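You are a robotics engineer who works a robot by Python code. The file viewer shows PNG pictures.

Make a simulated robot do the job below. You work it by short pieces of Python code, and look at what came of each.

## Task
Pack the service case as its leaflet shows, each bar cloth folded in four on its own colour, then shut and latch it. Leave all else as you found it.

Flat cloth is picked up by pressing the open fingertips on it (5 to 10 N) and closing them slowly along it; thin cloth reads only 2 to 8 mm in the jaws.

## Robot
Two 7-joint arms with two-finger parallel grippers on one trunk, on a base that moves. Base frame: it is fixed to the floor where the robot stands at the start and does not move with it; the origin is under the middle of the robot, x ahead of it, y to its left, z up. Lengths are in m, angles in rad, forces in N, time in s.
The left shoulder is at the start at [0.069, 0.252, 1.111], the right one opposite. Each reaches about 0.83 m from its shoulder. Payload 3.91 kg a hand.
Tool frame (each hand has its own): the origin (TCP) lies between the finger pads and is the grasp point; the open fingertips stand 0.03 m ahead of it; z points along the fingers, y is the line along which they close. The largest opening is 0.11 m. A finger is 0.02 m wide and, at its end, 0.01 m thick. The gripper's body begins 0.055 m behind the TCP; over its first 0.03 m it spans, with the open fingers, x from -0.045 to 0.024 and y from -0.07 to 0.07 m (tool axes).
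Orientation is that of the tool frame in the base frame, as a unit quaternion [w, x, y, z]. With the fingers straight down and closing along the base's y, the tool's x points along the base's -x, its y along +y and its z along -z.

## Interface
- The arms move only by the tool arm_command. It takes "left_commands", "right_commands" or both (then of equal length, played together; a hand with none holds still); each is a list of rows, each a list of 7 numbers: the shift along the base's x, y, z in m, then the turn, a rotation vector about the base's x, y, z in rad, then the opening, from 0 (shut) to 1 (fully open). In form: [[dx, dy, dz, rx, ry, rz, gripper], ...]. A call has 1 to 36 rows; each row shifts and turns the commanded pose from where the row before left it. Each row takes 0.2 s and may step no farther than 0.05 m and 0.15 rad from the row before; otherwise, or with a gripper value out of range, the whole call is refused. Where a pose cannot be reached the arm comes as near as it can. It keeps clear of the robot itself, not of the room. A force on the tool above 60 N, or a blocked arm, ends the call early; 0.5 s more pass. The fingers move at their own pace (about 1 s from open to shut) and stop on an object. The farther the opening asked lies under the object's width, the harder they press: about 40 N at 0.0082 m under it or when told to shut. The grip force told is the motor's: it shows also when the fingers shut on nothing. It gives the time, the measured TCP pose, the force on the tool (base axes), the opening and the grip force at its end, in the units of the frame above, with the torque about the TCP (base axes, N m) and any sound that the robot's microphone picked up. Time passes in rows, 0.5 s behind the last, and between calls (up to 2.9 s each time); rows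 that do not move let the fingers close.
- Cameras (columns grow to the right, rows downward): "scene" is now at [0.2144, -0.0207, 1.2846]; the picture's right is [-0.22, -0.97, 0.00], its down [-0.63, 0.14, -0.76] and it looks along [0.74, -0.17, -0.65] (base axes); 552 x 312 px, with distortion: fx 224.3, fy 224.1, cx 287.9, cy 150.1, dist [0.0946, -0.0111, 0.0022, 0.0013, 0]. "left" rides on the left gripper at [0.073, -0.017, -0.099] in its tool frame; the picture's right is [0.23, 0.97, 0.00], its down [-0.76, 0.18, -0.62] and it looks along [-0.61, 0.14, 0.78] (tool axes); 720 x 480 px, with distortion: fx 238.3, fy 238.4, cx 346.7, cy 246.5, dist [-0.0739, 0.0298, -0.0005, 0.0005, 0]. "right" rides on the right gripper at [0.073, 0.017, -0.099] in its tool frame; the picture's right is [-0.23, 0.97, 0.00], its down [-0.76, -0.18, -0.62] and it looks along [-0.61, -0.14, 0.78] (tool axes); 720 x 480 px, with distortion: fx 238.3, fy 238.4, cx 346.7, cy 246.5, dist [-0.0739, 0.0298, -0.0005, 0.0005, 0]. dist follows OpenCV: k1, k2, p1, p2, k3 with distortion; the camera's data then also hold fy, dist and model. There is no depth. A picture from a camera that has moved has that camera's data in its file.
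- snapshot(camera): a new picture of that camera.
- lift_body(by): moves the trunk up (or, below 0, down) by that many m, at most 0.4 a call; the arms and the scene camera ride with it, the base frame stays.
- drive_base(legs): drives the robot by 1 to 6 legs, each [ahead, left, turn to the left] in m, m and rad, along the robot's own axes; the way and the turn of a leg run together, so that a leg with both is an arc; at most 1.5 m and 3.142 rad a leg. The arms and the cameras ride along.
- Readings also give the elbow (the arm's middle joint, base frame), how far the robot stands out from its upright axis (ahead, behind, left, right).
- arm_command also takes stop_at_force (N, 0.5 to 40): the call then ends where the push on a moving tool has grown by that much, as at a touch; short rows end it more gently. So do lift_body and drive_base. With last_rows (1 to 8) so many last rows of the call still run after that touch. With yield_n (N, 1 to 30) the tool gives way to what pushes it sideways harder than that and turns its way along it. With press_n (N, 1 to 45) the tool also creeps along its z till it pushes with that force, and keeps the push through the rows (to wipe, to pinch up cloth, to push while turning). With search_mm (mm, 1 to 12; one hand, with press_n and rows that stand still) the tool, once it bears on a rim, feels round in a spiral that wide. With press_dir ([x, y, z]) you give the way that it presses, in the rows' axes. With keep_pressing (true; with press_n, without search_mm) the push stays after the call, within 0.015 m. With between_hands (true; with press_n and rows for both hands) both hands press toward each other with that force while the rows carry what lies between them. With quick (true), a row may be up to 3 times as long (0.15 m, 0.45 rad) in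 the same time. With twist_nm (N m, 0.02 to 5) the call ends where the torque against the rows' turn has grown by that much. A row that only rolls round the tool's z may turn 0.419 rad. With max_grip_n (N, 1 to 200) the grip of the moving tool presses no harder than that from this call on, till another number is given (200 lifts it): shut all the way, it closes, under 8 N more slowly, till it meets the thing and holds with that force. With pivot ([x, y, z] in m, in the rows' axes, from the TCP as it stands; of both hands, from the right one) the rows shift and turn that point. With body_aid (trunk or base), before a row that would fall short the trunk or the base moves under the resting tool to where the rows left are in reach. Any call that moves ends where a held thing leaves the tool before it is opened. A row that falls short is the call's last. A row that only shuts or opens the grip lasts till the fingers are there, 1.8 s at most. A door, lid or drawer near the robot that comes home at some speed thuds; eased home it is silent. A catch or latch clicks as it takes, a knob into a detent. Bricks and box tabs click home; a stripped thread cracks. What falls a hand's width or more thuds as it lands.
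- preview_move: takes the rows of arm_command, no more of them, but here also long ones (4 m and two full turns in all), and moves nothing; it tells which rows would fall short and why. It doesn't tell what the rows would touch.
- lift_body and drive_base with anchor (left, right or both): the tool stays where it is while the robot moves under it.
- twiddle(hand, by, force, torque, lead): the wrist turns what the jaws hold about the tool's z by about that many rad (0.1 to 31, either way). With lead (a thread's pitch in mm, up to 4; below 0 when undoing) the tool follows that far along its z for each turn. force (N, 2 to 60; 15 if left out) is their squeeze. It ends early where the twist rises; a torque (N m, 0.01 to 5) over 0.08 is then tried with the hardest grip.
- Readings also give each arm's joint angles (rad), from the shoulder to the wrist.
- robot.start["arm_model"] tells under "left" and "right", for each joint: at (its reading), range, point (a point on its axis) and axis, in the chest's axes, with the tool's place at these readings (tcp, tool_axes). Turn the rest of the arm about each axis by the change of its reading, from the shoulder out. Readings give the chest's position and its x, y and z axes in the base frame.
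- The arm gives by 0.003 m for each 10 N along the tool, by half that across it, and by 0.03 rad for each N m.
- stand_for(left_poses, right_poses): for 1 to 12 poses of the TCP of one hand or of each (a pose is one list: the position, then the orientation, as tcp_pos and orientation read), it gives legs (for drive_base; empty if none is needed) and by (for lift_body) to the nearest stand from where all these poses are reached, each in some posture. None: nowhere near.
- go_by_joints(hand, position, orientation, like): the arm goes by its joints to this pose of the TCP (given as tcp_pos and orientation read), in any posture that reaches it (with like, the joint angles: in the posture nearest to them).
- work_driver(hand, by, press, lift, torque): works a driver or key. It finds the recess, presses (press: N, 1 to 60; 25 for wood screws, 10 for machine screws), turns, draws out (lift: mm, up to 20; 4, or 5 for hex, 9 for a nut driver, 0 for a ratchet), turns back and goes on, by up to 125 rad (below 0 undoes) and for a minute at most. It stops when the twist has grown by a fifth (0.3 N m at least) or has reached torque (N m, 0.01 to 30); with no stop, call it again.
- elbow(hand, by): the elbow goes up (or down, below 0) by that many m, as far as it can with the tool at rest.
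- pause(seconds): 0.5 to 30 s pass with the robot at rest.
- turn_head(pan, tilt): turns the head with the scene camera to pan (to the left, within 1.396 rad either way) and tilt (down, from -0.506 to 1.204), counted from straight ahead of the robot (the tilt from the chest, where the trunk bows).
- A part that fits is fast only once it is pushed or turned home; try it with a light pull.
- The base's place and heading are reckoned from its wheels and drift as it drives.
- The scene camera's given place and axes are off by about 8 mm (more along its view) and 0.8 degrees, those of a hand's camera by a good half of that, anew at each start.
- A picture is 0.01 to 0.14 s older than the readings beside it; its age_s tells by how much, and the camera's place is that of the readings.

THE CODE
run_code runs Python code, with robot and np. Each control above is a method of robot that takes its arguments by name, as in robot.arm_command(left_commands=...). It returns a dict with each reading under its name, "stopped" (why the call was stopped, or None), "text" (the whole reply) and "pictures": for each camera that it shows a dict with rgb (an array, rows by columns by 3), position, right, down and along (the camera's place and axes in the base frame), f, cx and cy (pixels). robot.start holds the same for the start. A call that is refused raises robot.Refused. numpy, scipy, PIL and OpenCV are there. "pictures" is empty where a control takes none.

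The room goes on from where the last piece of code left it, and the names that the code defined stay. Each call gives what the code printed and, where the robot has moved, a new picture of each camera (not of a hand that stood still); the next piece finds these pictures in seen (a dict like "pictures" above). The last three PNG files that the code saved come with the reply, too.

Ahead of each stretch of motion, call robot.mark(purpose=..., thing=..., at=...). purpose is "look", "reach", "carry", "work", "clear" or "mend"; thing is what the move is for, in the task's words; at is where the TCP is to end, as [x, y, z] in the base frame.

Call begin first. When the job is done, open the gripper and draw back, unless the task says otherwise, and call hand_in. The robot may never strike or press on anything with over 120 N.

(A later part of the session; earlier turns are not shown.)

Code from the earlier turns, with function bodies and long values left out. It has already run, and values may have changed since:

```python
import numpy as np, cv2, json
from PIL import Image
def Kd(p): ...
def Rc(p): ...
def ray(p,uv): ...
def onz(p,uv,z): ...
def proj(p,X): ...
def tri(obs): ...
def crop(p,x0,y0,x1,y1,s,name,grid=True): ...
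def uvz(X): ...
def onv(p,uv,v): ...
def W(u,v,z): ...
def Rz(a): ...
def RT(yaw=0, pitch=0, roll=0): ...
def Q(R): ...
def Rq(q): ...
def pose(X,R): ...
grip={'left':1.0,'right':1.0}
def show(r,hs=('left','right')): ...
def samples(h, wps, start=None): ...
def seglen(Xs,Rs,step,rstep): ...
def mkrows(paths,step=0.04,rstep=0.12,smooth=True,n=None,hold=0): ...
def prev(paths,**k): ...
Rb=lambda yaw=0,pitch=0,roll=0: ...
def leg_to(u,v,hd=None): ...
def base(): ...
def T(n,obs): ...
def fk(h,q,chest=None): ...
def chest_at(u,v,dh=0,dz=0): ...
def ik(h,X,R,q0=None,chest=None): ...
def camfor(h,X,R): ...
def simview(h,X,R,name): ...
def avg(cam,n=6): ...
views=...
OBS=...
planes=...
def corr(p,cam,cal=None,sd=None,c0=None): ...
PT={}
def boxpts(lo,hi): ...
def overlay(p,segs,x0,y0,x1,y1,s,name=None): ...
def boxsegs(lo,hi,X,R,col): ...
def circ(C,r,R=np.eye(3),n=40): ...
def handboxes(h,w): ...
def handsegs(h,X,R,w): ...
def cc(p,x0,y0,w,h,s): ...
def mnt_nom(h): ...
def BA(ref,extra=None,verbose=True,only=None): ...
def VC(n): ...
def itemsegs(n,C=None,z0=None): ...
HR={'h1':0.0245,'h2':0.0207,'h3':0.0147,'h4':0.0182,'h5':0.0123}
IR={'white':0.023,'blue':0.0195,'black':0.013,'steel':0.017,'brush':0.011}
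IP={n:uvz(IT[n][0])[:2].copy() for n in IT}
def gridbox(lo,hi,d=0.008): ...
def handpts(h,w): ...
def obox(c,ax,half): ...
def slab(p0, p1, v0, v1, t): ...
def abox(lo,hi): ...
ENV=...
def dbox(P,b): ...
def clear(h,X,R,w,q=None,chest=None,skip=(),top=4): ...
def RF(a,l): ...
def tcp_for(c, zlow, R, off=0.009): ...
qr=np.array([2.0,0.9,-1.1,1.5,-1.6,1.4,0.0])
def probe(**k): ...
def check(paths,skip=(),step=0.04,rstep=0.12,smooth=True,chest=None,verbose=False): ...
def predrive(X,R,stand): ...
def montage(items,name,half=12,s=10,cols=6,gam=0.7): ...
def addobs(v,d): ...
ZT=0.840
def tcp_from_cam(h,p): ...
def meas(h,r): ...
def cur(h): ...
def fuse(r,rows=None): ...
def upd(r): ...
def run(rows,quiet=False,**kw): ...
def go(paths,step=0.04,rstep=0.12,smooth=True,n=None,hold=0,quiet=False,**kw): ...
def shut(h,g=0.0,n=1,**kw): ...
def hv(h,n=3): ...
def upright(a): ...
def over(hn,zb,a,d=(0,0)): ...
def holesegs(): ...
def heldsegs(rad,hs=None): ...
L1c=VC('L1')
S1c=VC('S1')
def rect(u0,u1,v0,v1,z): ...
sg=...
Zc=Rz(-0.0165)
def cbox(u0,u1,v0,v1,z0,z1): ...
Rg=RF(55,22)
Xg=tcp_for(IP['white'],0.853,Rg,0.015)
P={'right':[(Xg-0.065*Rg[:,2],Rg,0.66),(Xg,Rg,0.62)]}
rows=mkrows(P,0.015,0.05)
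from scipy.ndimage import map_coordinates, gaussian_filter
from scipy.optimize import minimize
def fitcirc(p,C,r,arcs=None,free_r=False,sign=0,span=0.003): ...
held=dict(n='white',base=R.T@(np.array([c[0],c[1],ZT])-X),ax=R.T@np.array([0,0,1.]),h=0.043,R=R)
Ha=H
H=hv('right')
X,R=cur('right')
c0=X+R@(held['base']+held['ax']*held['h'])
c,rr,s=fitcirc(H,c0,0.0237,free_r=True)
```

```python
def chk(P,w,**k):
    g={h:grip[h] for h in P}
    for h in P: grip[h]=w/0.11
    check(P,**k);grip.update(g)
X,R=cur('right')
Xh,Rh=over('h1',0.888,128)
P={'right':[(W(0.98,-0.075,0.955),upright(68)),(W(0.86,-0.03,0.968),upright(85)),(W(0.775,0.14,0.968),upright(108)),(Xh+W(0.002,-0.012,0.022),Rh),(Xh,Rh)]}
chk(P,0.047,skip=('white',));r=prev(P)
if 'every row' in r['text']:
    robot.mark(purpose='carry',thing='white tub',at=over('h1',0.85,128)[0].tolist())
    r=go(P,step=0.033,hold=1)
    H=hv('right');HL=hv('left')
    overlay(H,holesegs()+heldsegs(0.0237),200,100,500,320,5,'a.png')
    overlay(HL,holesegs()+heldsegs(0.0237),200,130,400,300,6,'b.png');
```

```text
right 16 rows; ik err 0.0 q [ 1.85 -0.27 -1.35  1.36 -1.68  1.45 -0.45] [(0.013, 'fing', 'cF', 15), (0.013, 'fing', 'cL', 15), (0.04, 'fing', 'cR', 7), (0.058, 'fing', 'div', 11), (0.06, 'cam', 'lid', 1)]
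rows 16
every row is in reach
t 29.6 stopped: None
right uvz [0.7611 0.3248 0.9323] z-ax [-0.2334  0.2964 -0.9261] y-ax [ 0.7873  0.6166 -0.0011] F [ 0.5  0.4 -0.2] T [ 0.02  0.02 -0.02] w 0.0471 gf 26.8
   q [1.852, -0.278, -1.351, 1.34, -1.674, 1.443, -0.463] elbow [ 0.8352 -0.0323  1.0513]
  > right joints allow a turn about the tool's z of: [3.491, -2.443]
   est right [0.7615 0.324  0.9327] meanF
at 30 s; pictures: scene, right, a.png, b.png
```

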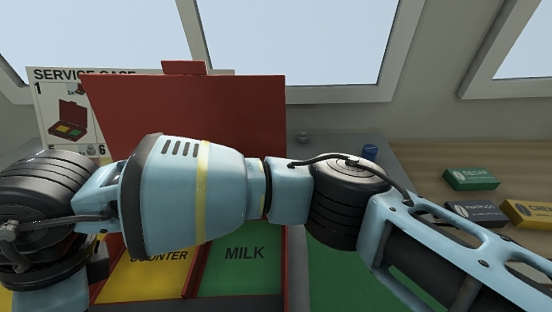

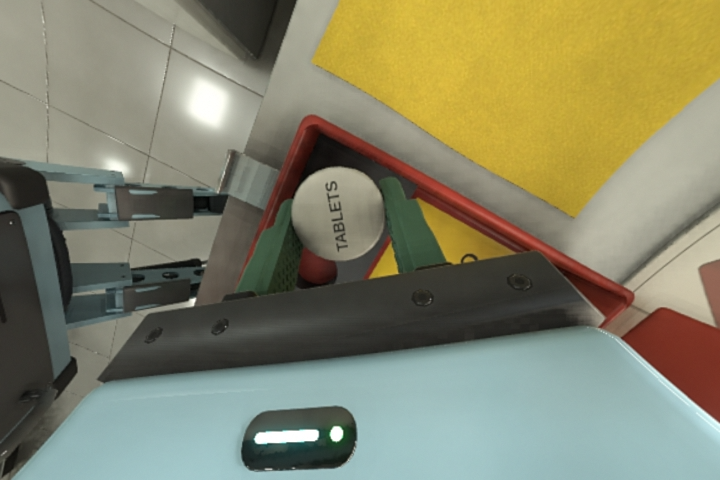

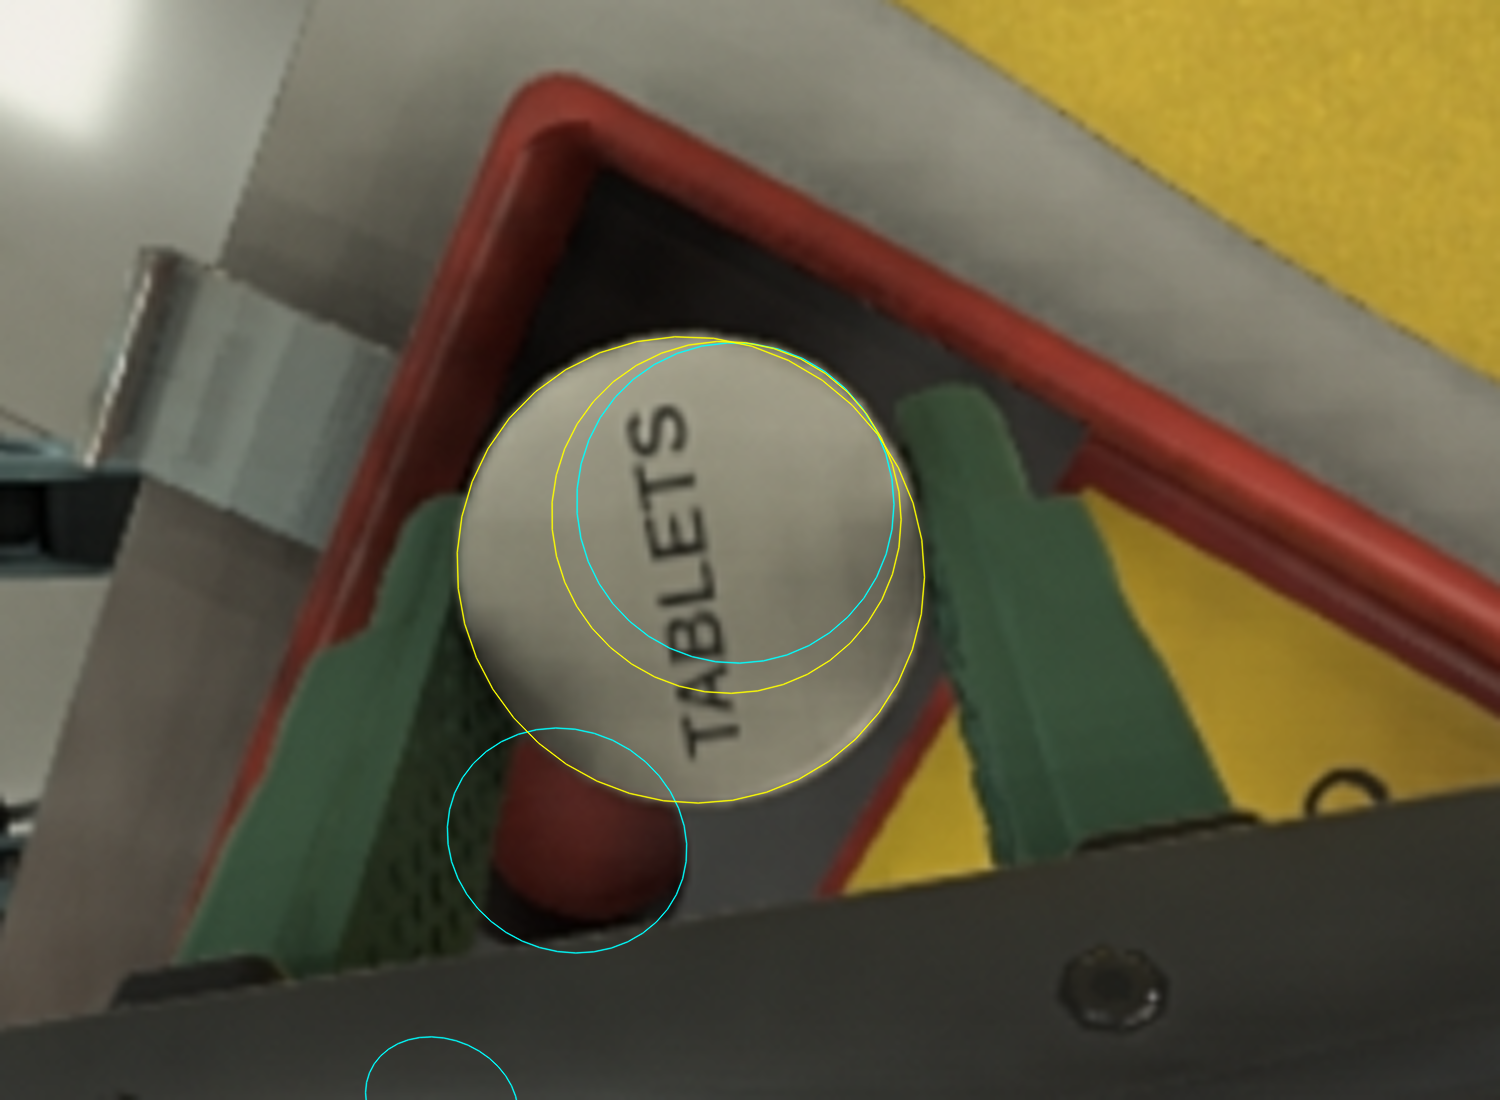

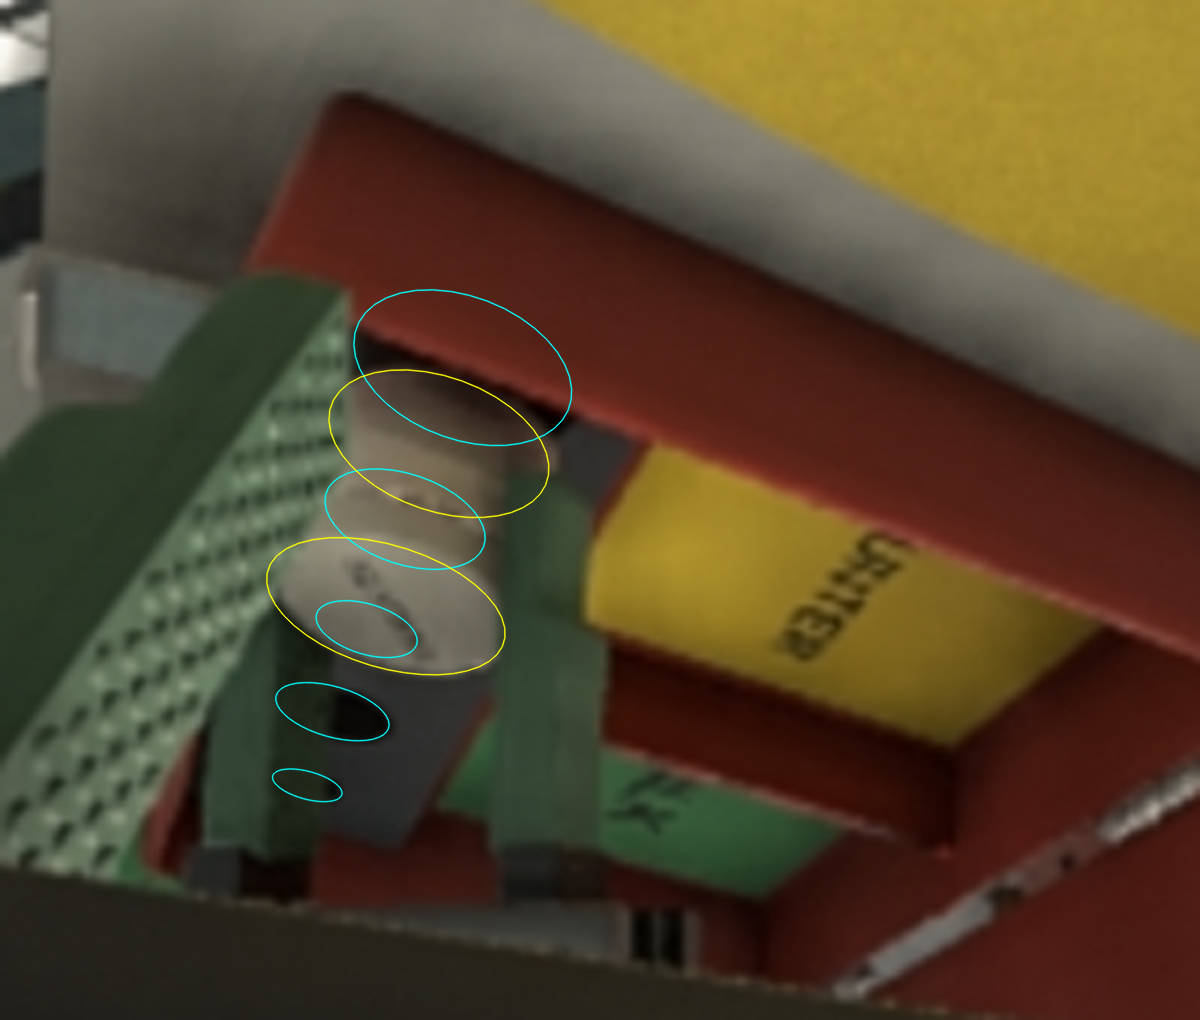

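```python
def off(p,n,uv,P_=None):
    P_=PT[n] if P_ is None else P_;d=uvz(onz(p,uv,P_[2])-P_);print(n,(d*1000).round(1)[:2]);return d
def subpix(p,uv,w=4):
    g=p['rgb'].astype(np.float32)@np.array([.3,.5,-.6],np.float32)
    return cv2.cornerSubPix(np.ascontiguousarray(g),np.array([[uv]],np.float32),(w,w),(-1,-1),(3,50,0.01))[0,0]
off(H,'foamFL',(320.5,133.5),W(0.7182,0.3665,0.8648));off(H,'ybFL',(417.1,197.5))
print(subpix(H,(313,63)),subpix(H,(574,217)))
off(H,'yNR',subpix(H,(313,63)));off(H,'yFR',subpix(H,(574,217)))
c,rr,s=fitcirc(H,PT['h2'],HR['h2'],sign=-1);print('h2',uvz(c-PT['h2'])*1000,s)
X,R=cur('right');c0=X+R@(held['base']+held['ax']*held['h']);c,rr,s=fitcirc(H,c0,0.0237,free_r=True);print(uvz(c-c0)*1000,rr,s)
print('base-hole',uvz(X+R@held['base']-PT['h1'])*1000,uvz(R@held['ax']))
for h in HR:
    print(h,[ (v,(uvz(c-PT[h])*1000).round(1)[:2],round(rr,4)) for v in('L1','R2') for c,rr,s in [fitcirc(VC(v),PT[h],HR[h],free_r=True)]])
```

```text
foamFL [ 0.3 -1.8]
ybFL [ 0.7 -0.7]
[310.6732  61.5958] [574.3106 217.1647]
yNR [ 0.2 -1.4]
yFR [ 0.9 -0.9]
h2 [-0.8412  2.6863  0.    ] 3.1273436802236896
[0.2125 0.1678 0.    ] 0.02386630830484613 9.035054333048809
base-hole [ 0.2306  0.9441 23.216 ] [ 0.0006 -0.0002  1.    ]
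h1 [('L1', array([1.5, 0.9]), np.float64(0.0249)), ('R2', array([3.1, 1.3]), np.float64(0.025))]
h2 [('L1', array([1.4, 0.3]), np.float64(0.021)), ('R2', array([2.7, 0.3]), np.float64(0.0211))]
h3 [('L1', array([0.5, 0.2]), np.float64(0.015)), ('R2', array([1.7, 0.9]), np.float64(0.015))]
h4 [('L1', array([0.9, 0.4]), np.float64(0.0186)), ('R2', array([2.2, 0.9]), np.float64(0.0186))]
h5 [('L1', array([0.2, 0.4]), np.float64(0.0121)), ('R2', array([1.3, 1.1]), np.float64(0.012))]
at 30 s; pictures: none, as the robot has not moved
```

```python
HR={'h1':0.025,'h2':0.021,'h3':0.015,'h4':0.0186,'h5':0.0121}
for h in HR:
    for v in list(OBS[h]):
        if v in('S1','L5','R5') or (v=='R1' and h in('h2','h1')):
            if v in('S1',) or v=='R1': 
                pass
        p=VC(v);c,rr,s=fitcirc(p,PT[h],HR[h]);uv=proj(p,c)[0]
        print(h,v,(uv-OBS[h][v]).round(1),round(s,1));OBS[h][v]=tuple(uv)
def rawview(h,H):
    X,R=cur(h);q=camfor(h,X,R);q['rgb']=H['rgb'];return (q,h,3)
views['R8']=rawview('right',H)
addobs('R8',dict(ybFL=(417.1,197.5),yNR=(310.7,61.6),yFR=(574.3,217.2),foamFL=(320.5,133.5)));OBS['foamFL']['L1']=(465.5,66);planes['foam'].append('foamFL')
for v in('R6',): OBS['white'].pop(v,None)
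BA(3,only=['h1','h2','h3','h4','h5','foamFL','ybFL','yNR','yFR','blue','black','steel','brush'])
H=corr(views['R8'][0],'right')
ds=[off(H,n,OBS[n]['R8']) for n in('foamFL','ybFL','yNR','yFR')]
```

```text
h1 S1 [ 0.1 -0.7] 3.6
h1 L1 [-0.1  1.9] 4.5
h1 L2 [0.2 1.7] 3.6
h2 S1 [ 0.2 -0.6] 3.7
h2 L1 [0.3 1.5] 5.1
h2 R1 [-0.9  1.3] 4.6
h2 R2 [-2.7  1.7] 4.0
h3 S1 [0.2 0.2] 3.9
h3 L1 [0.2 0.9] 5.5
h3 R1 [-0.  1.] 5.0
h3 R2 [-1.  1.] 4.4
h3 R5 [0.1 0.5] 3.6
h3 L5 [0.  0.1] 3.2
h4 S1 [ 0.4 -0.2] 3.3
h4 L1 [0.5 1.8] 5.1
h4 R1 [0.3 1.1] 4.5
h4 R2 [-1.2  1.7] 4.3
h4 R5 [-0.2  0.1] 3.2
h4 L5 [0.2 0.4] 2.9
h5 S1 [0.5 0.1] 3.9
h5 L1 [0.8 0.6] 5.1
h5 R2 [0.1 1.1] 4.9
h5 R5 [-0.3  0. ] 3.2
h5 L5 [-0.1 -0.1] 2.5
S0 rms 0.33 [('steel', [0.0, -1.2])]
L1 rms 0.33 [('ybBL', [-1.1, 0.9])]
R2 rms 0.36 [('lidBR', [1.2, -0.7])]
{'scene': array([ 0.004 ,  0.006 , -0.0027,  0.0158,  0.    ,  0.0114]), 'left': array([-0.0017, -0.0001,  0.0014, -0.0049, -0.0043, -0.0004]), 'right': array([ 0.0024,  0.0029,  0.0041, -0.0142,  0.0075,  0.0041])} {0: array([-0.0062,  0.0041, -0.0038]), 1: array([-0.0013,  0.0018, -0.0005]), 2: array([ 0.0012, -0.0007,  0.0027]), 3: array([0., 0., 0.])}
h1 [0.7581 0.3288 0.8644]
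h2 [0.7568 0.2649 0.8645]
h3 [0.7556 0.2047 0.8644]
h4 [0.7543 0.1467 0.8644]
h5 [0.7531 0.0858 0.8646]
foamFL [0.7186 0.3653 0.8646]
ybFL [0.8067 0.3556 0.847 ]
yNR [0.6849 0.4103 0.8401]
yFR [0.936  0.4017 0.8403]
blue [ 1.1366 -0.199   0.8832]
black [1.1186 0.0628 0.8827]
steel [ 1.2363 -0.0214  0.8781]
brush [1.036  0.1077 0.8819]
foamFL [-0.1 -0.5]
ybFL [ 0.3 -0.2]
yNR [ 0.1 -0.4]
yFR [ 0.5 -0.4]
at 30 s; pictures: none, as the robot has not moved
```

```python
X,R=cur('right');c0=X+R@(held['base']+held['ax']*held['h']);c,rr,s=fitcirc(H,c0,0.0238)
held['base']=R.T@(c-X)-held['ax']*held['h']
d=np.mean(ds,axis=0)[:2]
Xa,Ra=over('h1',0.869,128,d);Xb,_=over('h1',0.8545,128,d);print(uvz(Xa-X)*1000)
r=go({'right':[(Xa,R)]},step=0.012)
X,R=cur('right')
r=go({'right':[(X+[0,0,Xb[2]-X[2]],R)]},step=0.003,stop_at_force=4)
X,R=cur('right');print('base-hole',uvz(X+R@held['base']-PT['h1'])*1000)
H=hv('right');HL=hv('left')
Image.fromarray(np.hstack([overlay(H,holesegs()+heldsegs(0.0237),260,100,440,300,4),overlay(HL,holesegs()+heldsegs(0.0237),230,160,330,260,8)])).save('a.png')
```

```text
[  1.7133  -1.9494 -18.7229]
t 30.4 stopped: None
right uvz [0.7635 0.3228 0.9137] z-ax [-0.2334  0.2964 -0.9261] y-ax [ 0.7873  0.6166 -0.0011] F [-0.9 -0.2 -0.2] T [ 0.04 -0.01 -0.01] w 0.0471 gf 27.7
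   q [1.822, -0.265, -1.377, 1.349, -1.695, 1.419, -0.468] elbow [ 0.8348 -0.037   1.039 ]
  > right joints allow a turn about the tool's z of: [3.491, -2.443]
   est right [0.7633 0.3225 0.9139] meanF 
t 31.8 stopped: None
right uvz [0.7635 0.3245 0.9002] z-ax [-0.2358  0.295  -0.9259] y-ax [ 0.787   0.617  -0.0038] F [-0.7  0.1 -0.6] T [0. 0. 0.] w 0.0471 gf 27.4
   q [1.801, -0.264, -1.396, 1.34, -1.707, 1.4, -0.482] elbow [ 0.8343 -0.0384  1.0315]
  > right joints allow a turn about the tool's z of: [3.491, -2.443]
   est right [0.7633 0.323  0.8998] meanF 
base-hole [ 0.2244  0.5483 -9.5708]
at 32 s; pictures: scene, right, a.png
```

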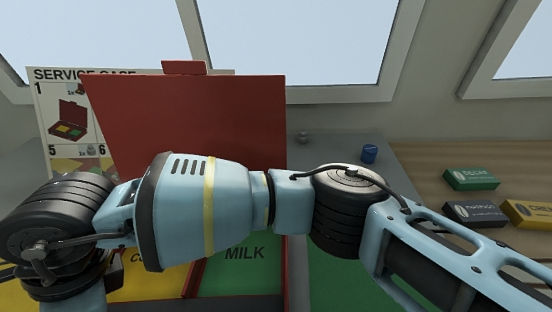

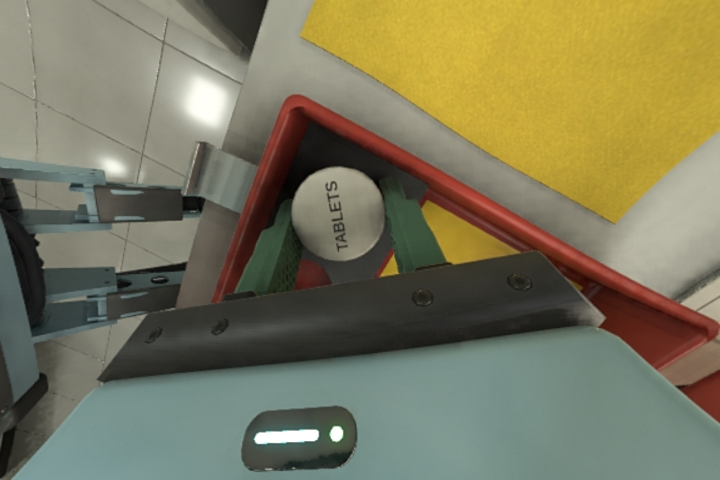

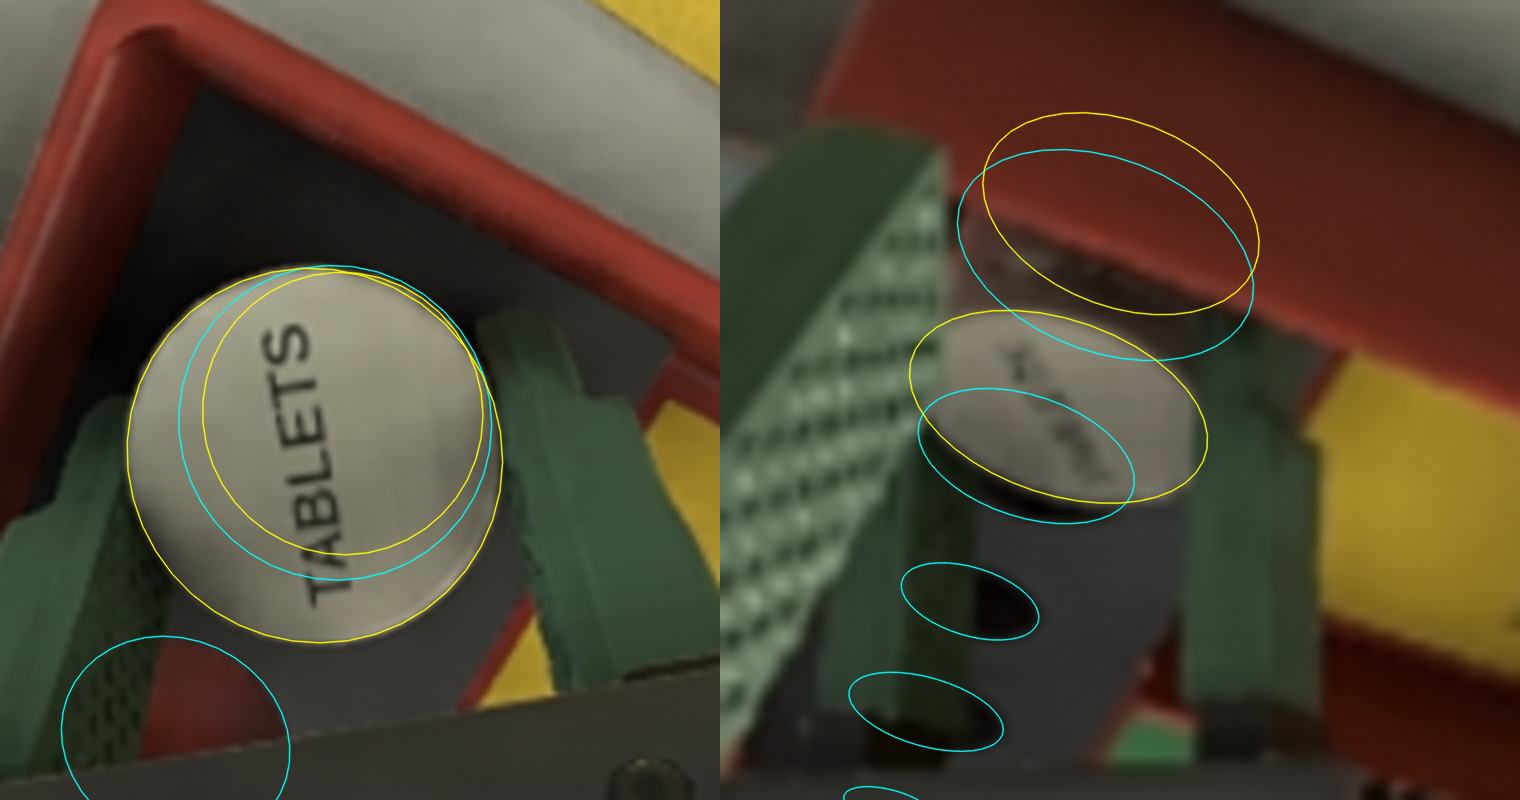

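```python
robot.mark(purpose='clear',thing='white tub',at=(cur('right')[0]+[0,0,0.05]).tolist())
r=shut('right',0.485)
H=hv('right');c,rr,s=fitcirc(H,W(*uvz(PT['h1'])[:2],0.889),0.0238,free_r=True);print('top',uvz(c),rr,s)
IP['white']=uvz(PT['h1'])[:2]
for n in('blue','black','steel','brush'): IP[n]=uvz(PT[n])[:2]
X,R=cur('right')
Rg=RF(25,22);Xg=tcp_for(IP['blue'],0.853,Rg,0.015)
P={'right':[(X+W(0.004,-0.006,0.05),R,0.485),(W(0.80,0.14,0.985),RF(102,22),0.55),(W(0.92,-0.10,0.985),RF(62,22),0.58),(Xg-0.06*Rg[:,2],Rg,0.58)]}
check(P,skip=('white',));r=prev(P)
```

```text
t 32.3 stopped: None
right uvz [0.7634 0.3246 0.9002] z-ax [-0.2358  0.295  -0.9259] y-ax [ 0.787   0.617  -0.0038] F [-0.2 -0.4  0.4] T [-0.03 -0.01  0.01] w 0.0532 gf 0.1
   q [1.801, -0.264, -1.398, 1.339, -1.707, 1.4, -0.482] elbow [ 0.8343 -0.0384  1.0315]
  > right joints allow a turn about the tool's z of: [3.491, -2.443]
   est right [0.7633 0.3233 0.9   ] meanF [ 0.2  0.3 -0.2]
top [0.7586 0.3294 0.889 ] 0.023813115625390634 9.509521702012005
right 19 rows; ik err 0.0 q [ 1.73  0.99 -1.07  1.61 -1.88  1.42  0.32] [(0.022, 'fing', 'cL', 0), (0.023, 'fing', 'cF', 0), (0.033, 'fing', 'blue', 18), (0.057, 'fing', 'cR', 8), (0.068, 'fing', 'table', 18)]
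rows 19
every row is in reach
at 32 s; pictures: scene, right
```

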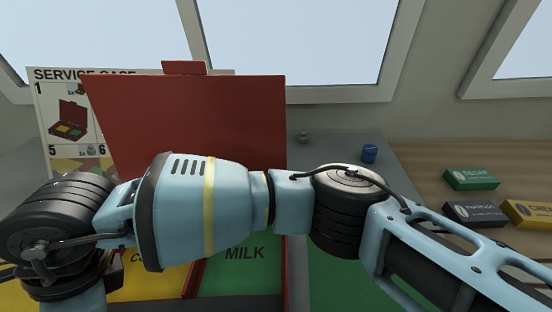

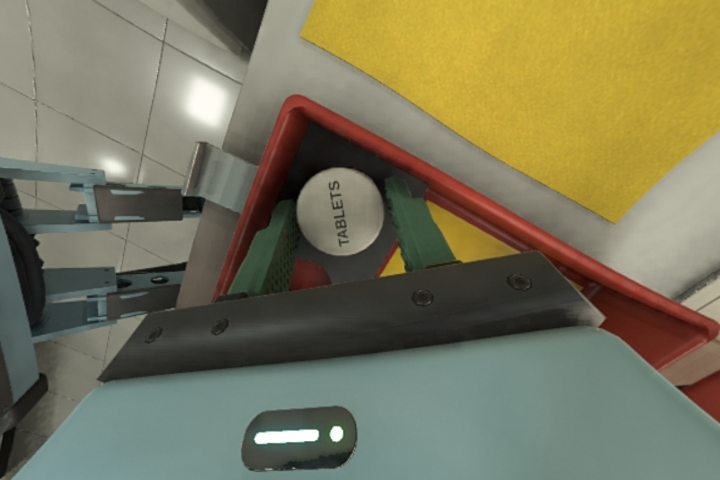

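```python
robot.mark(purpose='reach',thing='blue tub',at=Xg.tolist())
r=go(P,step=0.04)
H=hv('right');c,rr,s=fitcirc(H,W(*IP['blue'],0.883),0.0198,free_r=True,span=0.004);print('top',uvz(c),rr,s)
overlay(H,[(circ([c[0],c[1],z],rr),(255,255,0)) for z in(0.84,0.883)],260,110,440,260,6,'a.png');
```

```text
t 36.7 stopped: None
right uvz [ 1.1082 -0.2133  0.9415] z-ax [ 0.3426  0.1532 -0.9269] y-ax [ 0.4229 -0.9062  0.0065] F [-0.8  0.2  0. ] T [-0.02  0.02  0.03] w 0.0627 gf 0.1
   q [1.723, 0.991, -1.063, 1.62, -1.88, 1.424, 0.319] elbow [ 0.8051 -0.4319  1.0576]
  > right joints allow a turn about the tool's z of: [3.142, -3.316]
   est right [ 1.1093 -0.2127  0.9405] meanF 
top [ 1.137  -0.1974  0.883 ] 0.019807897995852027 4.644952221572238
at 37 s; pictures: scene, right, a.png
```

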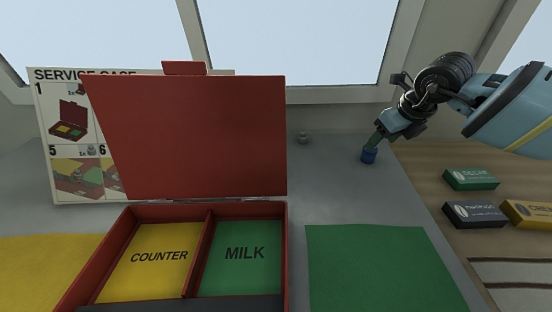

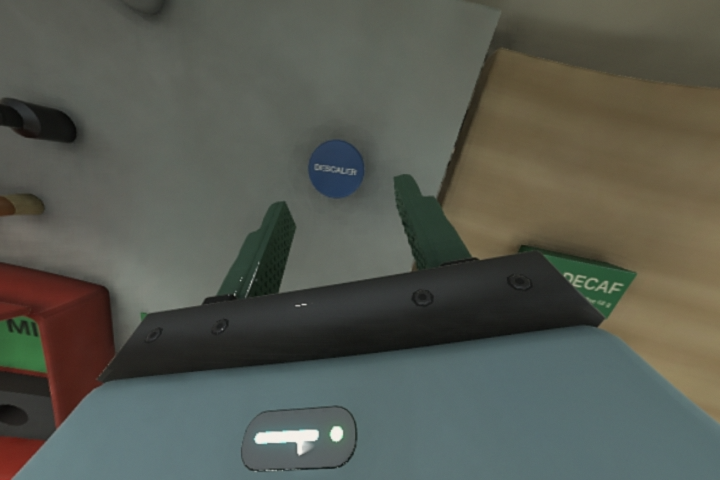

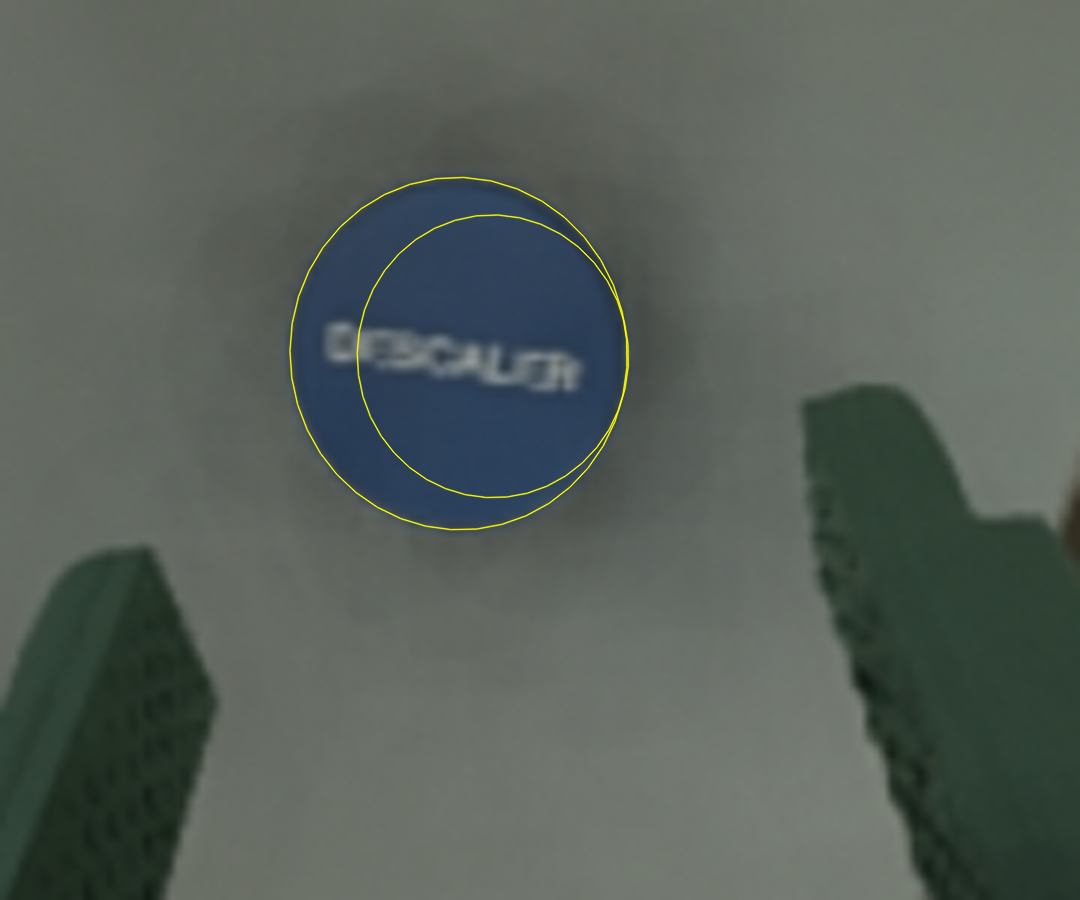

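```python
IP['blue']=uvz(c)[:2];IR['blue']=0.02
Xg=tcp_for(IP['blue'],0.853,Rg,0.015)
r=go({'right':[(Xg,Rg,0.55)]},step=0.02,quiet=True)
r=shut('right',0.0,max_grip_n=30)
def take(n,rad,h,ztop=None):
    global held,H
    H=hv('right');c,rr,s=fitcirc(H,W(*IP[n],ZT+h),rad,free_r=True);print('top',uvz(c),rr,s)
    X,R=cur('right');held=dict(n=n,base=R.T@(np.array([c[0],c[1],ZT])-X),ax=R.T@np.array([0,0,1.]),h=h,R=R);print(held['base'])
take('blue',0.0198,0.043)
overlay(H,heldsegs(0.0198),260,130,440,290,6,'a.png')
for a in(100,110,120,130):
    X,R=over('h2',0.8545,a);q,e1,e2=ik('right',X,R,qr);print(a,q.round(2),clear('right',X,R,0.045,q,skip=('blue',)))
```

```text
t 39.1 stopped: None
right uvz [ 1.1308 -0.1993  0.886 ] z-ax [ 0.3426  0.1532 -0.9269] y-ax [ 0.4229 -0.9062  0.0065] F [ 0.3 -0.3  0.4] T [-0.    0.01 -0.04] w 0.0389 gf 27.3
   q [1.655, 0.909, -1.096, 1.508, -1.948, 1.319, 0.293] elbow [ 0.8195 -0.4103  1.0335]
  > right joints allow a turn about the tool's z of: [2.793, -3.316]
   est right [ 1.1307 -0.1999  0.8852] meanF [-0.   0.2  0.1]
top [ 1.1363 -0.1975  0.883 ] 0.01978122791826711 5.074761377272137
[-0.0113 -0.      0.0442]
100 [ 1.83 -0.04 -1.48  1.77 -1.88  1.34  0.24] [(0.001, 'fing', 'cF'), (0.003, 'fing', 'foam'), (0.025, 'fing', 'white'), (0.027, 'fing', 'table')]
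110 [ 1.84 -0.04 -1.47  1.73 -1.8   1.33  0.01] [(0.002, 'fing', 'cF'), (0.003, 'fing', 'foam'), (0.021, 'fing', 'white'), (0.027, 'fing', 'table')]
120 [ 1.84 -0.05 -1.46  1.68 -1.72  1.34 -0.21] [(0.003, 'fing', 'foam'), (0.004, 'fing', 'cF'), (0.016, 'fing', 'white'), (0.027, 'fing', 'table')]
130 [ 1.83 -0.07 -1.45  1.63 -1.65  1.36 -0.43] [(0.003, 'fing', 'foam'), (0.007, 'fing', 'cF'), (0.011, 'fing', 'white'), (0.027, 'fing', 'table')]
at 39 s; pictures: scene, right, a.png
```

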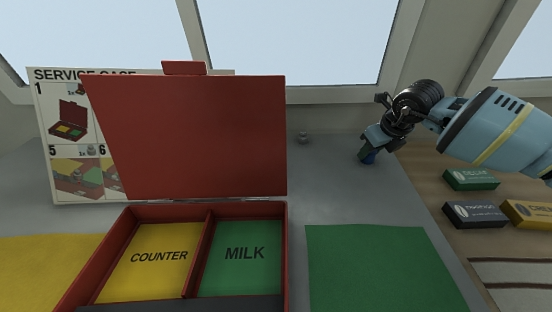

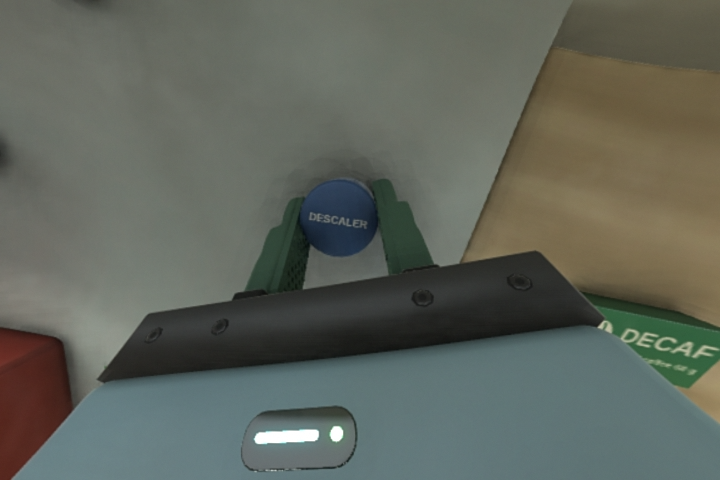

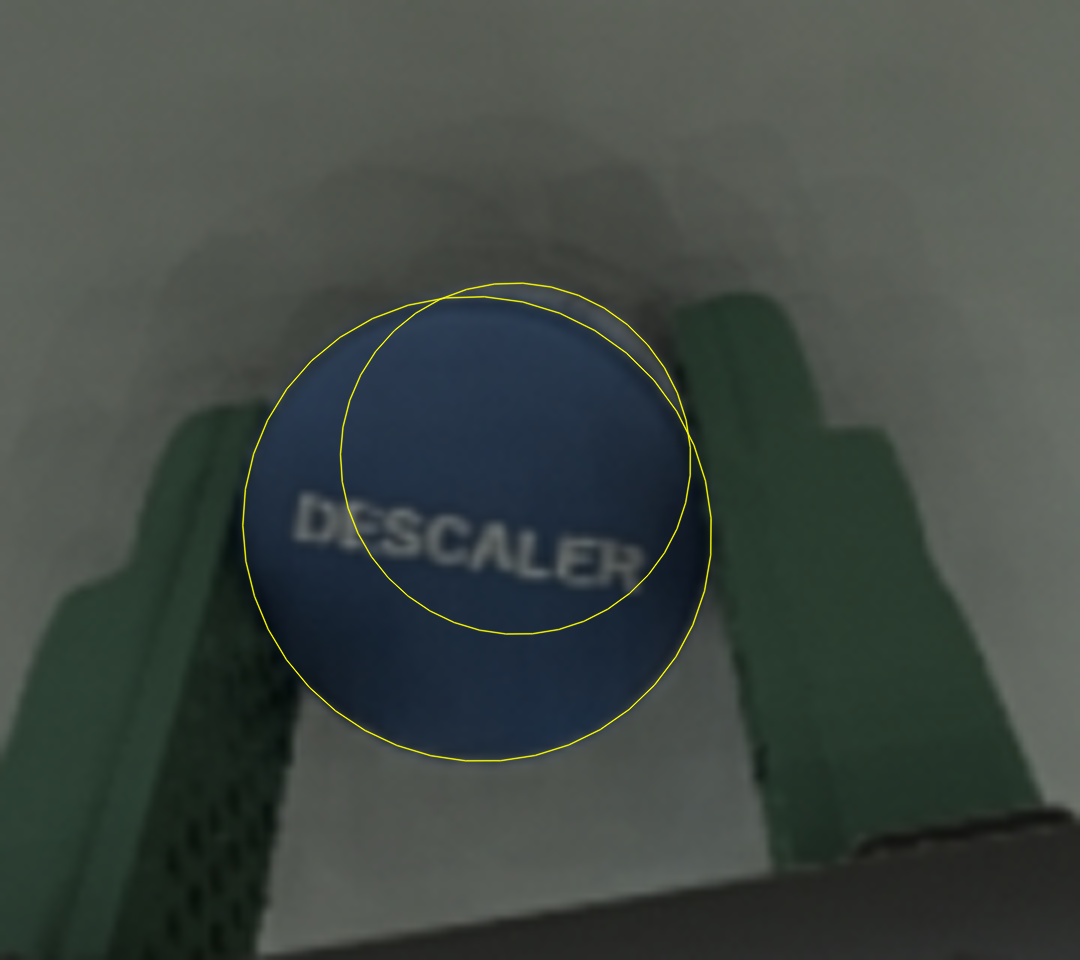

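```python
X,R=cur('right');A=125
Xh,Rh=over('h2',0.878,A)
P={'right':[(X+W(-0.015,0.003,0.04),upright(28)),(W(0.93,-0.11,0.965),upright(62)),(W(0.79,0.10,0.968),upright(103)),(Xh+W(0.002,-0.008,0.03),Rh),(Xh,Rh)]}
chk(P,0.039,skip=('blue',));r=prev(P)
if 'every row' in r['text']:
    robot.mark(purpose='carry',thing='blue tub',at=over('h2',0.8545,A)[0].tolist())
    r=go(P,step=0.035,hold=1)
    H=hv('right');HL=hv('left')
    sg=holesegs()+heldsegs(0.0198)+[(circ(W(0.7586,0.3294,0.889),0.0238),(255,0,255)),(rect(-0.038,0.0405,-0.158,0.159,0.8645),(0,255,0))]
    overlay(H,sg,200,70,500,290,5,'a.png')
```

```text
right 18 rows; ik err 0.0 q [ 1.8  -0.07 -1.36  1.66 -1.71  1.45 -0.31] [(0.009, 'fing', 'cF', 17), (0.015, 'fing', 'white', 17), (0.041, 'fing', 'cR', 11), (0.051, 'fing', 'table', 0), (0.057, 'fing', 'div', 14)]
rows 18
every row is in reach
t 43.9 stopped: None
right uvz [0.7608 0.2582 0.924 ] z-ax [-0.2211  0.3029 -0.927 ] y-ax [ 0.81    0.5864 -0.0016] F [-0.3 -0.  -1.5] T [ 0.02 -0.    0.04] w 0.0389 gf 27.2
   q [1.803, -0.075, -1.353, 1.656, -1.703, 1.461, -0.321] elbow [ 0.8632 -0.0942  1.0285]
  > right joints allow a turn about the tool's z of: [3.491, -2.618]
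   est right [0.7607 0.2591 0.9236] meanF
at 44 s; pictures: scene, right, a.png
```

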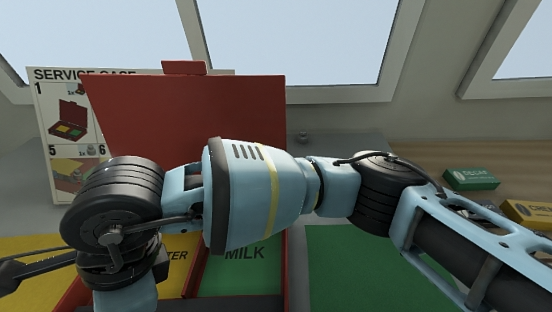

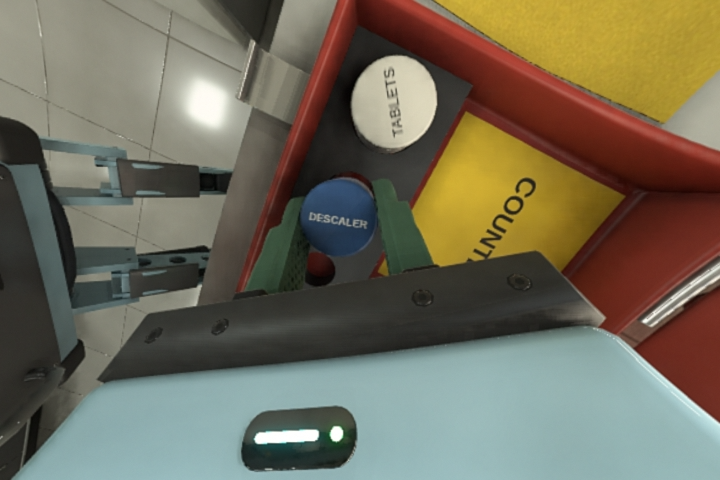

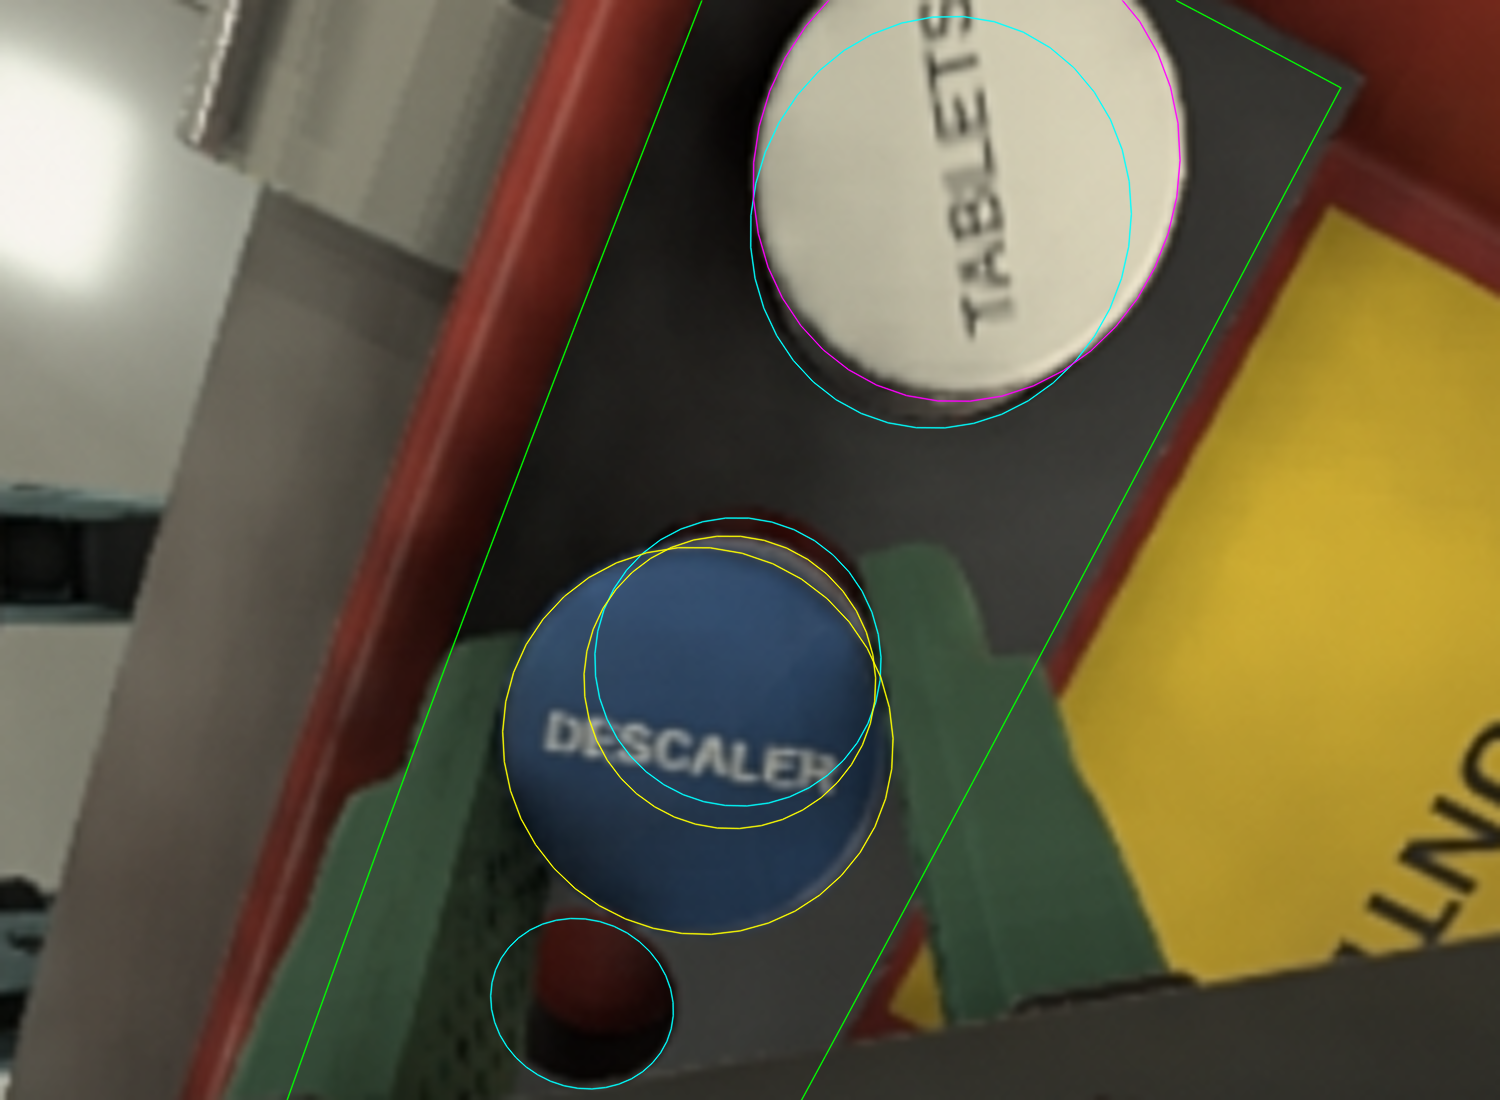

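```python
ds=[off(H,'ybFL',(465.7,110.5)),off(H,'ybFR',(377.1,271.9))]
c,rr,s=fitcirc(H,PT['h3'],HR['h3'],span=0.002);print('h3',uvz(c-PT['h3'])*1000,s);ds.append(uvz(c-PT['h3']))
c,rr,s=fitcirc(H,W(0.7586,0.3294,0.889),0.0238);print('white',uvz(c-W(0.7586,0.3294,0.889))*1000,s)
def recentre(rad):
    X,R=cur('right');c0=X+R@(held['base']+held['ax']*held['h']);c,rr,s=fitcirc(H,c0,rad,span=0.0015);print('in hand',uvz(c-c0)*1000,s)
    held['base']=R.T@(c-X)-held['ax']*held['h']
recentre(0.0198)
d=np.mean(ds,axis=0)[:2];print(d*1000)
def insert(hn,d,zb,z1=0.869,f=4):
    X,R=cur('right');b=X+R@held['base']
    Xa=X+(np.array([PT[hn][0],PT[hn][1],z1])+W(d[0],d[1],0)-b);print('move',uvz(Xa-X)*1000)
    go({'right':[(Xa,R)]},step=0.012,quiet=True)
    X,R=cur('right');b=X+R@held['base']
    r=go({'right':[(X+[0,0,zb-b[2]],R)]},step=0.003,stop_at_force=f)
    X,R=cur('right');print('base-hole',uvz(X+R@held['base']-PT[hn])*1000);return r
if np.linalg.norm(d)<0.003:
    r=insert('h2',d,0.8545)
```

```text
ybFL [1.  2.2]
ybFR [0.6 2. ]
h3 [0.153  1.2209 0.    ] 4.174893822029161
white [0.081  0.9546 0.    ] 12.000001192801381
in hand [0.0306 0.1876 0.    ] 5.213633103122804
[0.5707 1.8117]
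move [ 0.2081  2.5146 -9.4673]
t 45.8 stopped: None
right uvz [0.7607 0.2608 0.898 ] z-ax [-0.2225  0.3038 -0.9264] y-ax [ 0.8115  0.5843 -0.0033] F [-0.1  0.5 -1.1] T [ 0.02 -0.02 -0.01] w 0.0389 gf 27.5
   q [1.765, -0.075, -1.391, 1.637, -1.74, 1.424, -0.34] elbow [ 0.8572 -0.0951  1.0167]
  > right joints allow a turn about the tool's z of: [3.491, -2.618]
   est right [0.7607 0.261  0.8987] meanF 
base-hole [  0.3051   1.1944 -10.8917]
at 46 s; pictures: scene, right
```

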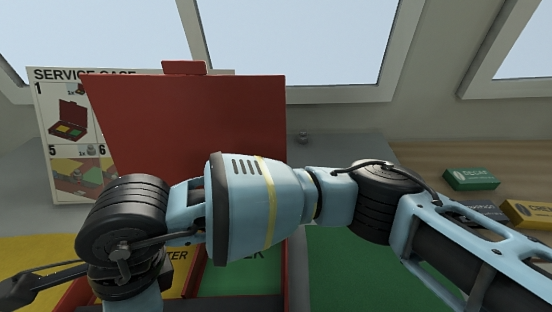

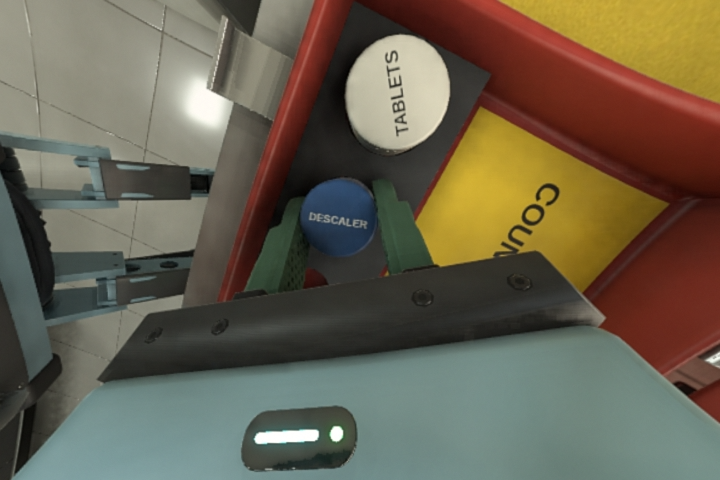

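```python
robot.mark(purpose='clear',thing='blue tub',at=(cur('right')[0]+[0,0,0.05]).tolist())
r=shut('right',0.42)
H=hv('right');c,rr,s=fitcirc(H,W(*uvz(PT['h2'])[:2],0.889),0.0198,free_r=True);print('top',uvz(c),rr,s)
IP['blue']=uvz(PT['h2'])[:2];IR['black']=0.0135
for a,l in((70,22),(80,22),(80,28),(90,25)):
    R=RF(a,l);X=tcp_for(IP['black'],0.845,R,0.011);q,e1,e2=ik('right',X,R,qr);print(a,l,q.round(2),e1,clear('right',X,R,0.045,q,skip=('black','table')))
for a,l in((110,25),(125,25)):
    R=RF(a,l);X=tcp_for(uvz(PT['h3']),0.866,R,0.011);q,e1,e2=ik('right',X,R,qr);print(a,l,q.round(2),e1,clear('right',X,R,0.035,q,skip=('black','table')))
X,R=cur('right')
Rg=RF(80,25);Xg=tcp_for(IP['black'],0.845,Rg,0.011)
P={'right':[(X+W(0.004,-0.006,0.05),R,0.42),(W(0.80,0.08,0.985),RF(105,22),0.42),(W(0.91,-0.08,0.985),RF(88,24),0.42),(W(1.06,-0.06,0.975),Rg,0.42),(Xg-0.06*Rg[:,2],Rg,0.42)]}
check(P,skip=('blue',));r=prev(P)
```

```text
t 46.4 stopped: None
right uvz [0.7607 0.2609 0.898 ] z-ax [-0.2225  0.3038 -0.9264] y-ax [ 0.8115  0.5843 -0.0033] F [ 0.1  0.7 -0.2] T [-0.02  0.03  0.  ] w 0.0461 gf 0.0
   q [1.765, -0.075, -1.391, 1.637, -1.74, 1.424, -0.34] elbow [ 0.8572 -0.0951  1.0167]
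  > right joints allow a turn about the tool's z of: [3.491, -2.618]
   est right [0.7608 0.2611 0.8983] meanF [ 0.6  0.2 -0.4]
top [0.757  0.2656 0.889 ] 0.019798037530932996 5.516784359511852
70 22 [ 1.83  0.38 -1.31  1.15 -1.73  1.26 -0.3 ] 1.9996953712273092e-07 [(0.027, 'wrist', 'lid'), (0.029, 'fore', 'lid'), (0.044, 'fing', 'brush'), (0.045, 'cam', 'leaf')]
80 22 [ 1.83  0.35 -1.29  1.07 -1.67  1.3  -0.54] 2.7889351620869783e-07 [(0.039, 'fore', 'lid'), (0.04, 'cam', 'leaf'), (0.04, 'wrist', 'lid'), (0.045, 'fing', 'brush')]
80 28 [ 1.79  0.41 -1.25  1.13 -1.64  1.22 -0.56] 2.421210721227398e-07 [(0.046, 'fing', 'brush'), (0.051, 'wrist', 'lid'), (0.052, 'cam', 'leaf'), (0.053, 'fore', 'lid')]
90 25 [ 1.81  0.34 -1.24  1.   -1.6   1.32 -0.79] 3.691762020255051e-07 [(0.044, 'cam', 'leaf'), (0.048, 'fing', 'brush'), (0.056, 'body', 'steel'), (0.056, 'fore', 'lid')]
110 25 [ 1.79  0.16 -1.45  1.98 -1.83  1.31  0.06] 1.1028765026293699e-07 [(0.001, 'fing', 'foam'), (0.005, 'fing', 'div'), (0.008, 'fing', 'cF'), (0.024, 'fing', 'blue')]
125 25 [ 1.79  0.15 -1.44  1.89 -1.69  1.32 -0.28] 6.664867528986554e-08 [(0.001, 'fing', 'foam'), (0.007, 'fing', 'div'), (0.011, 'fing', 'cF'), (0.017, 'fing', 'blue')]
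right 18 rows; ik err 0.0 q [ 1.82  0.44 -1.12  1.21 -1.7   1.41 -0.52] [(0.022, 'fing', 'cF', 0), (0.027, 'fing', 'black', 17), (0.029, 'fing', 'white', 0), (0.042, 'body', 'lid', 17), (0.055, 'cam', 'lid', 13)]
rows 18
every row is in reach
at 46 s; pictures: scene, right
```

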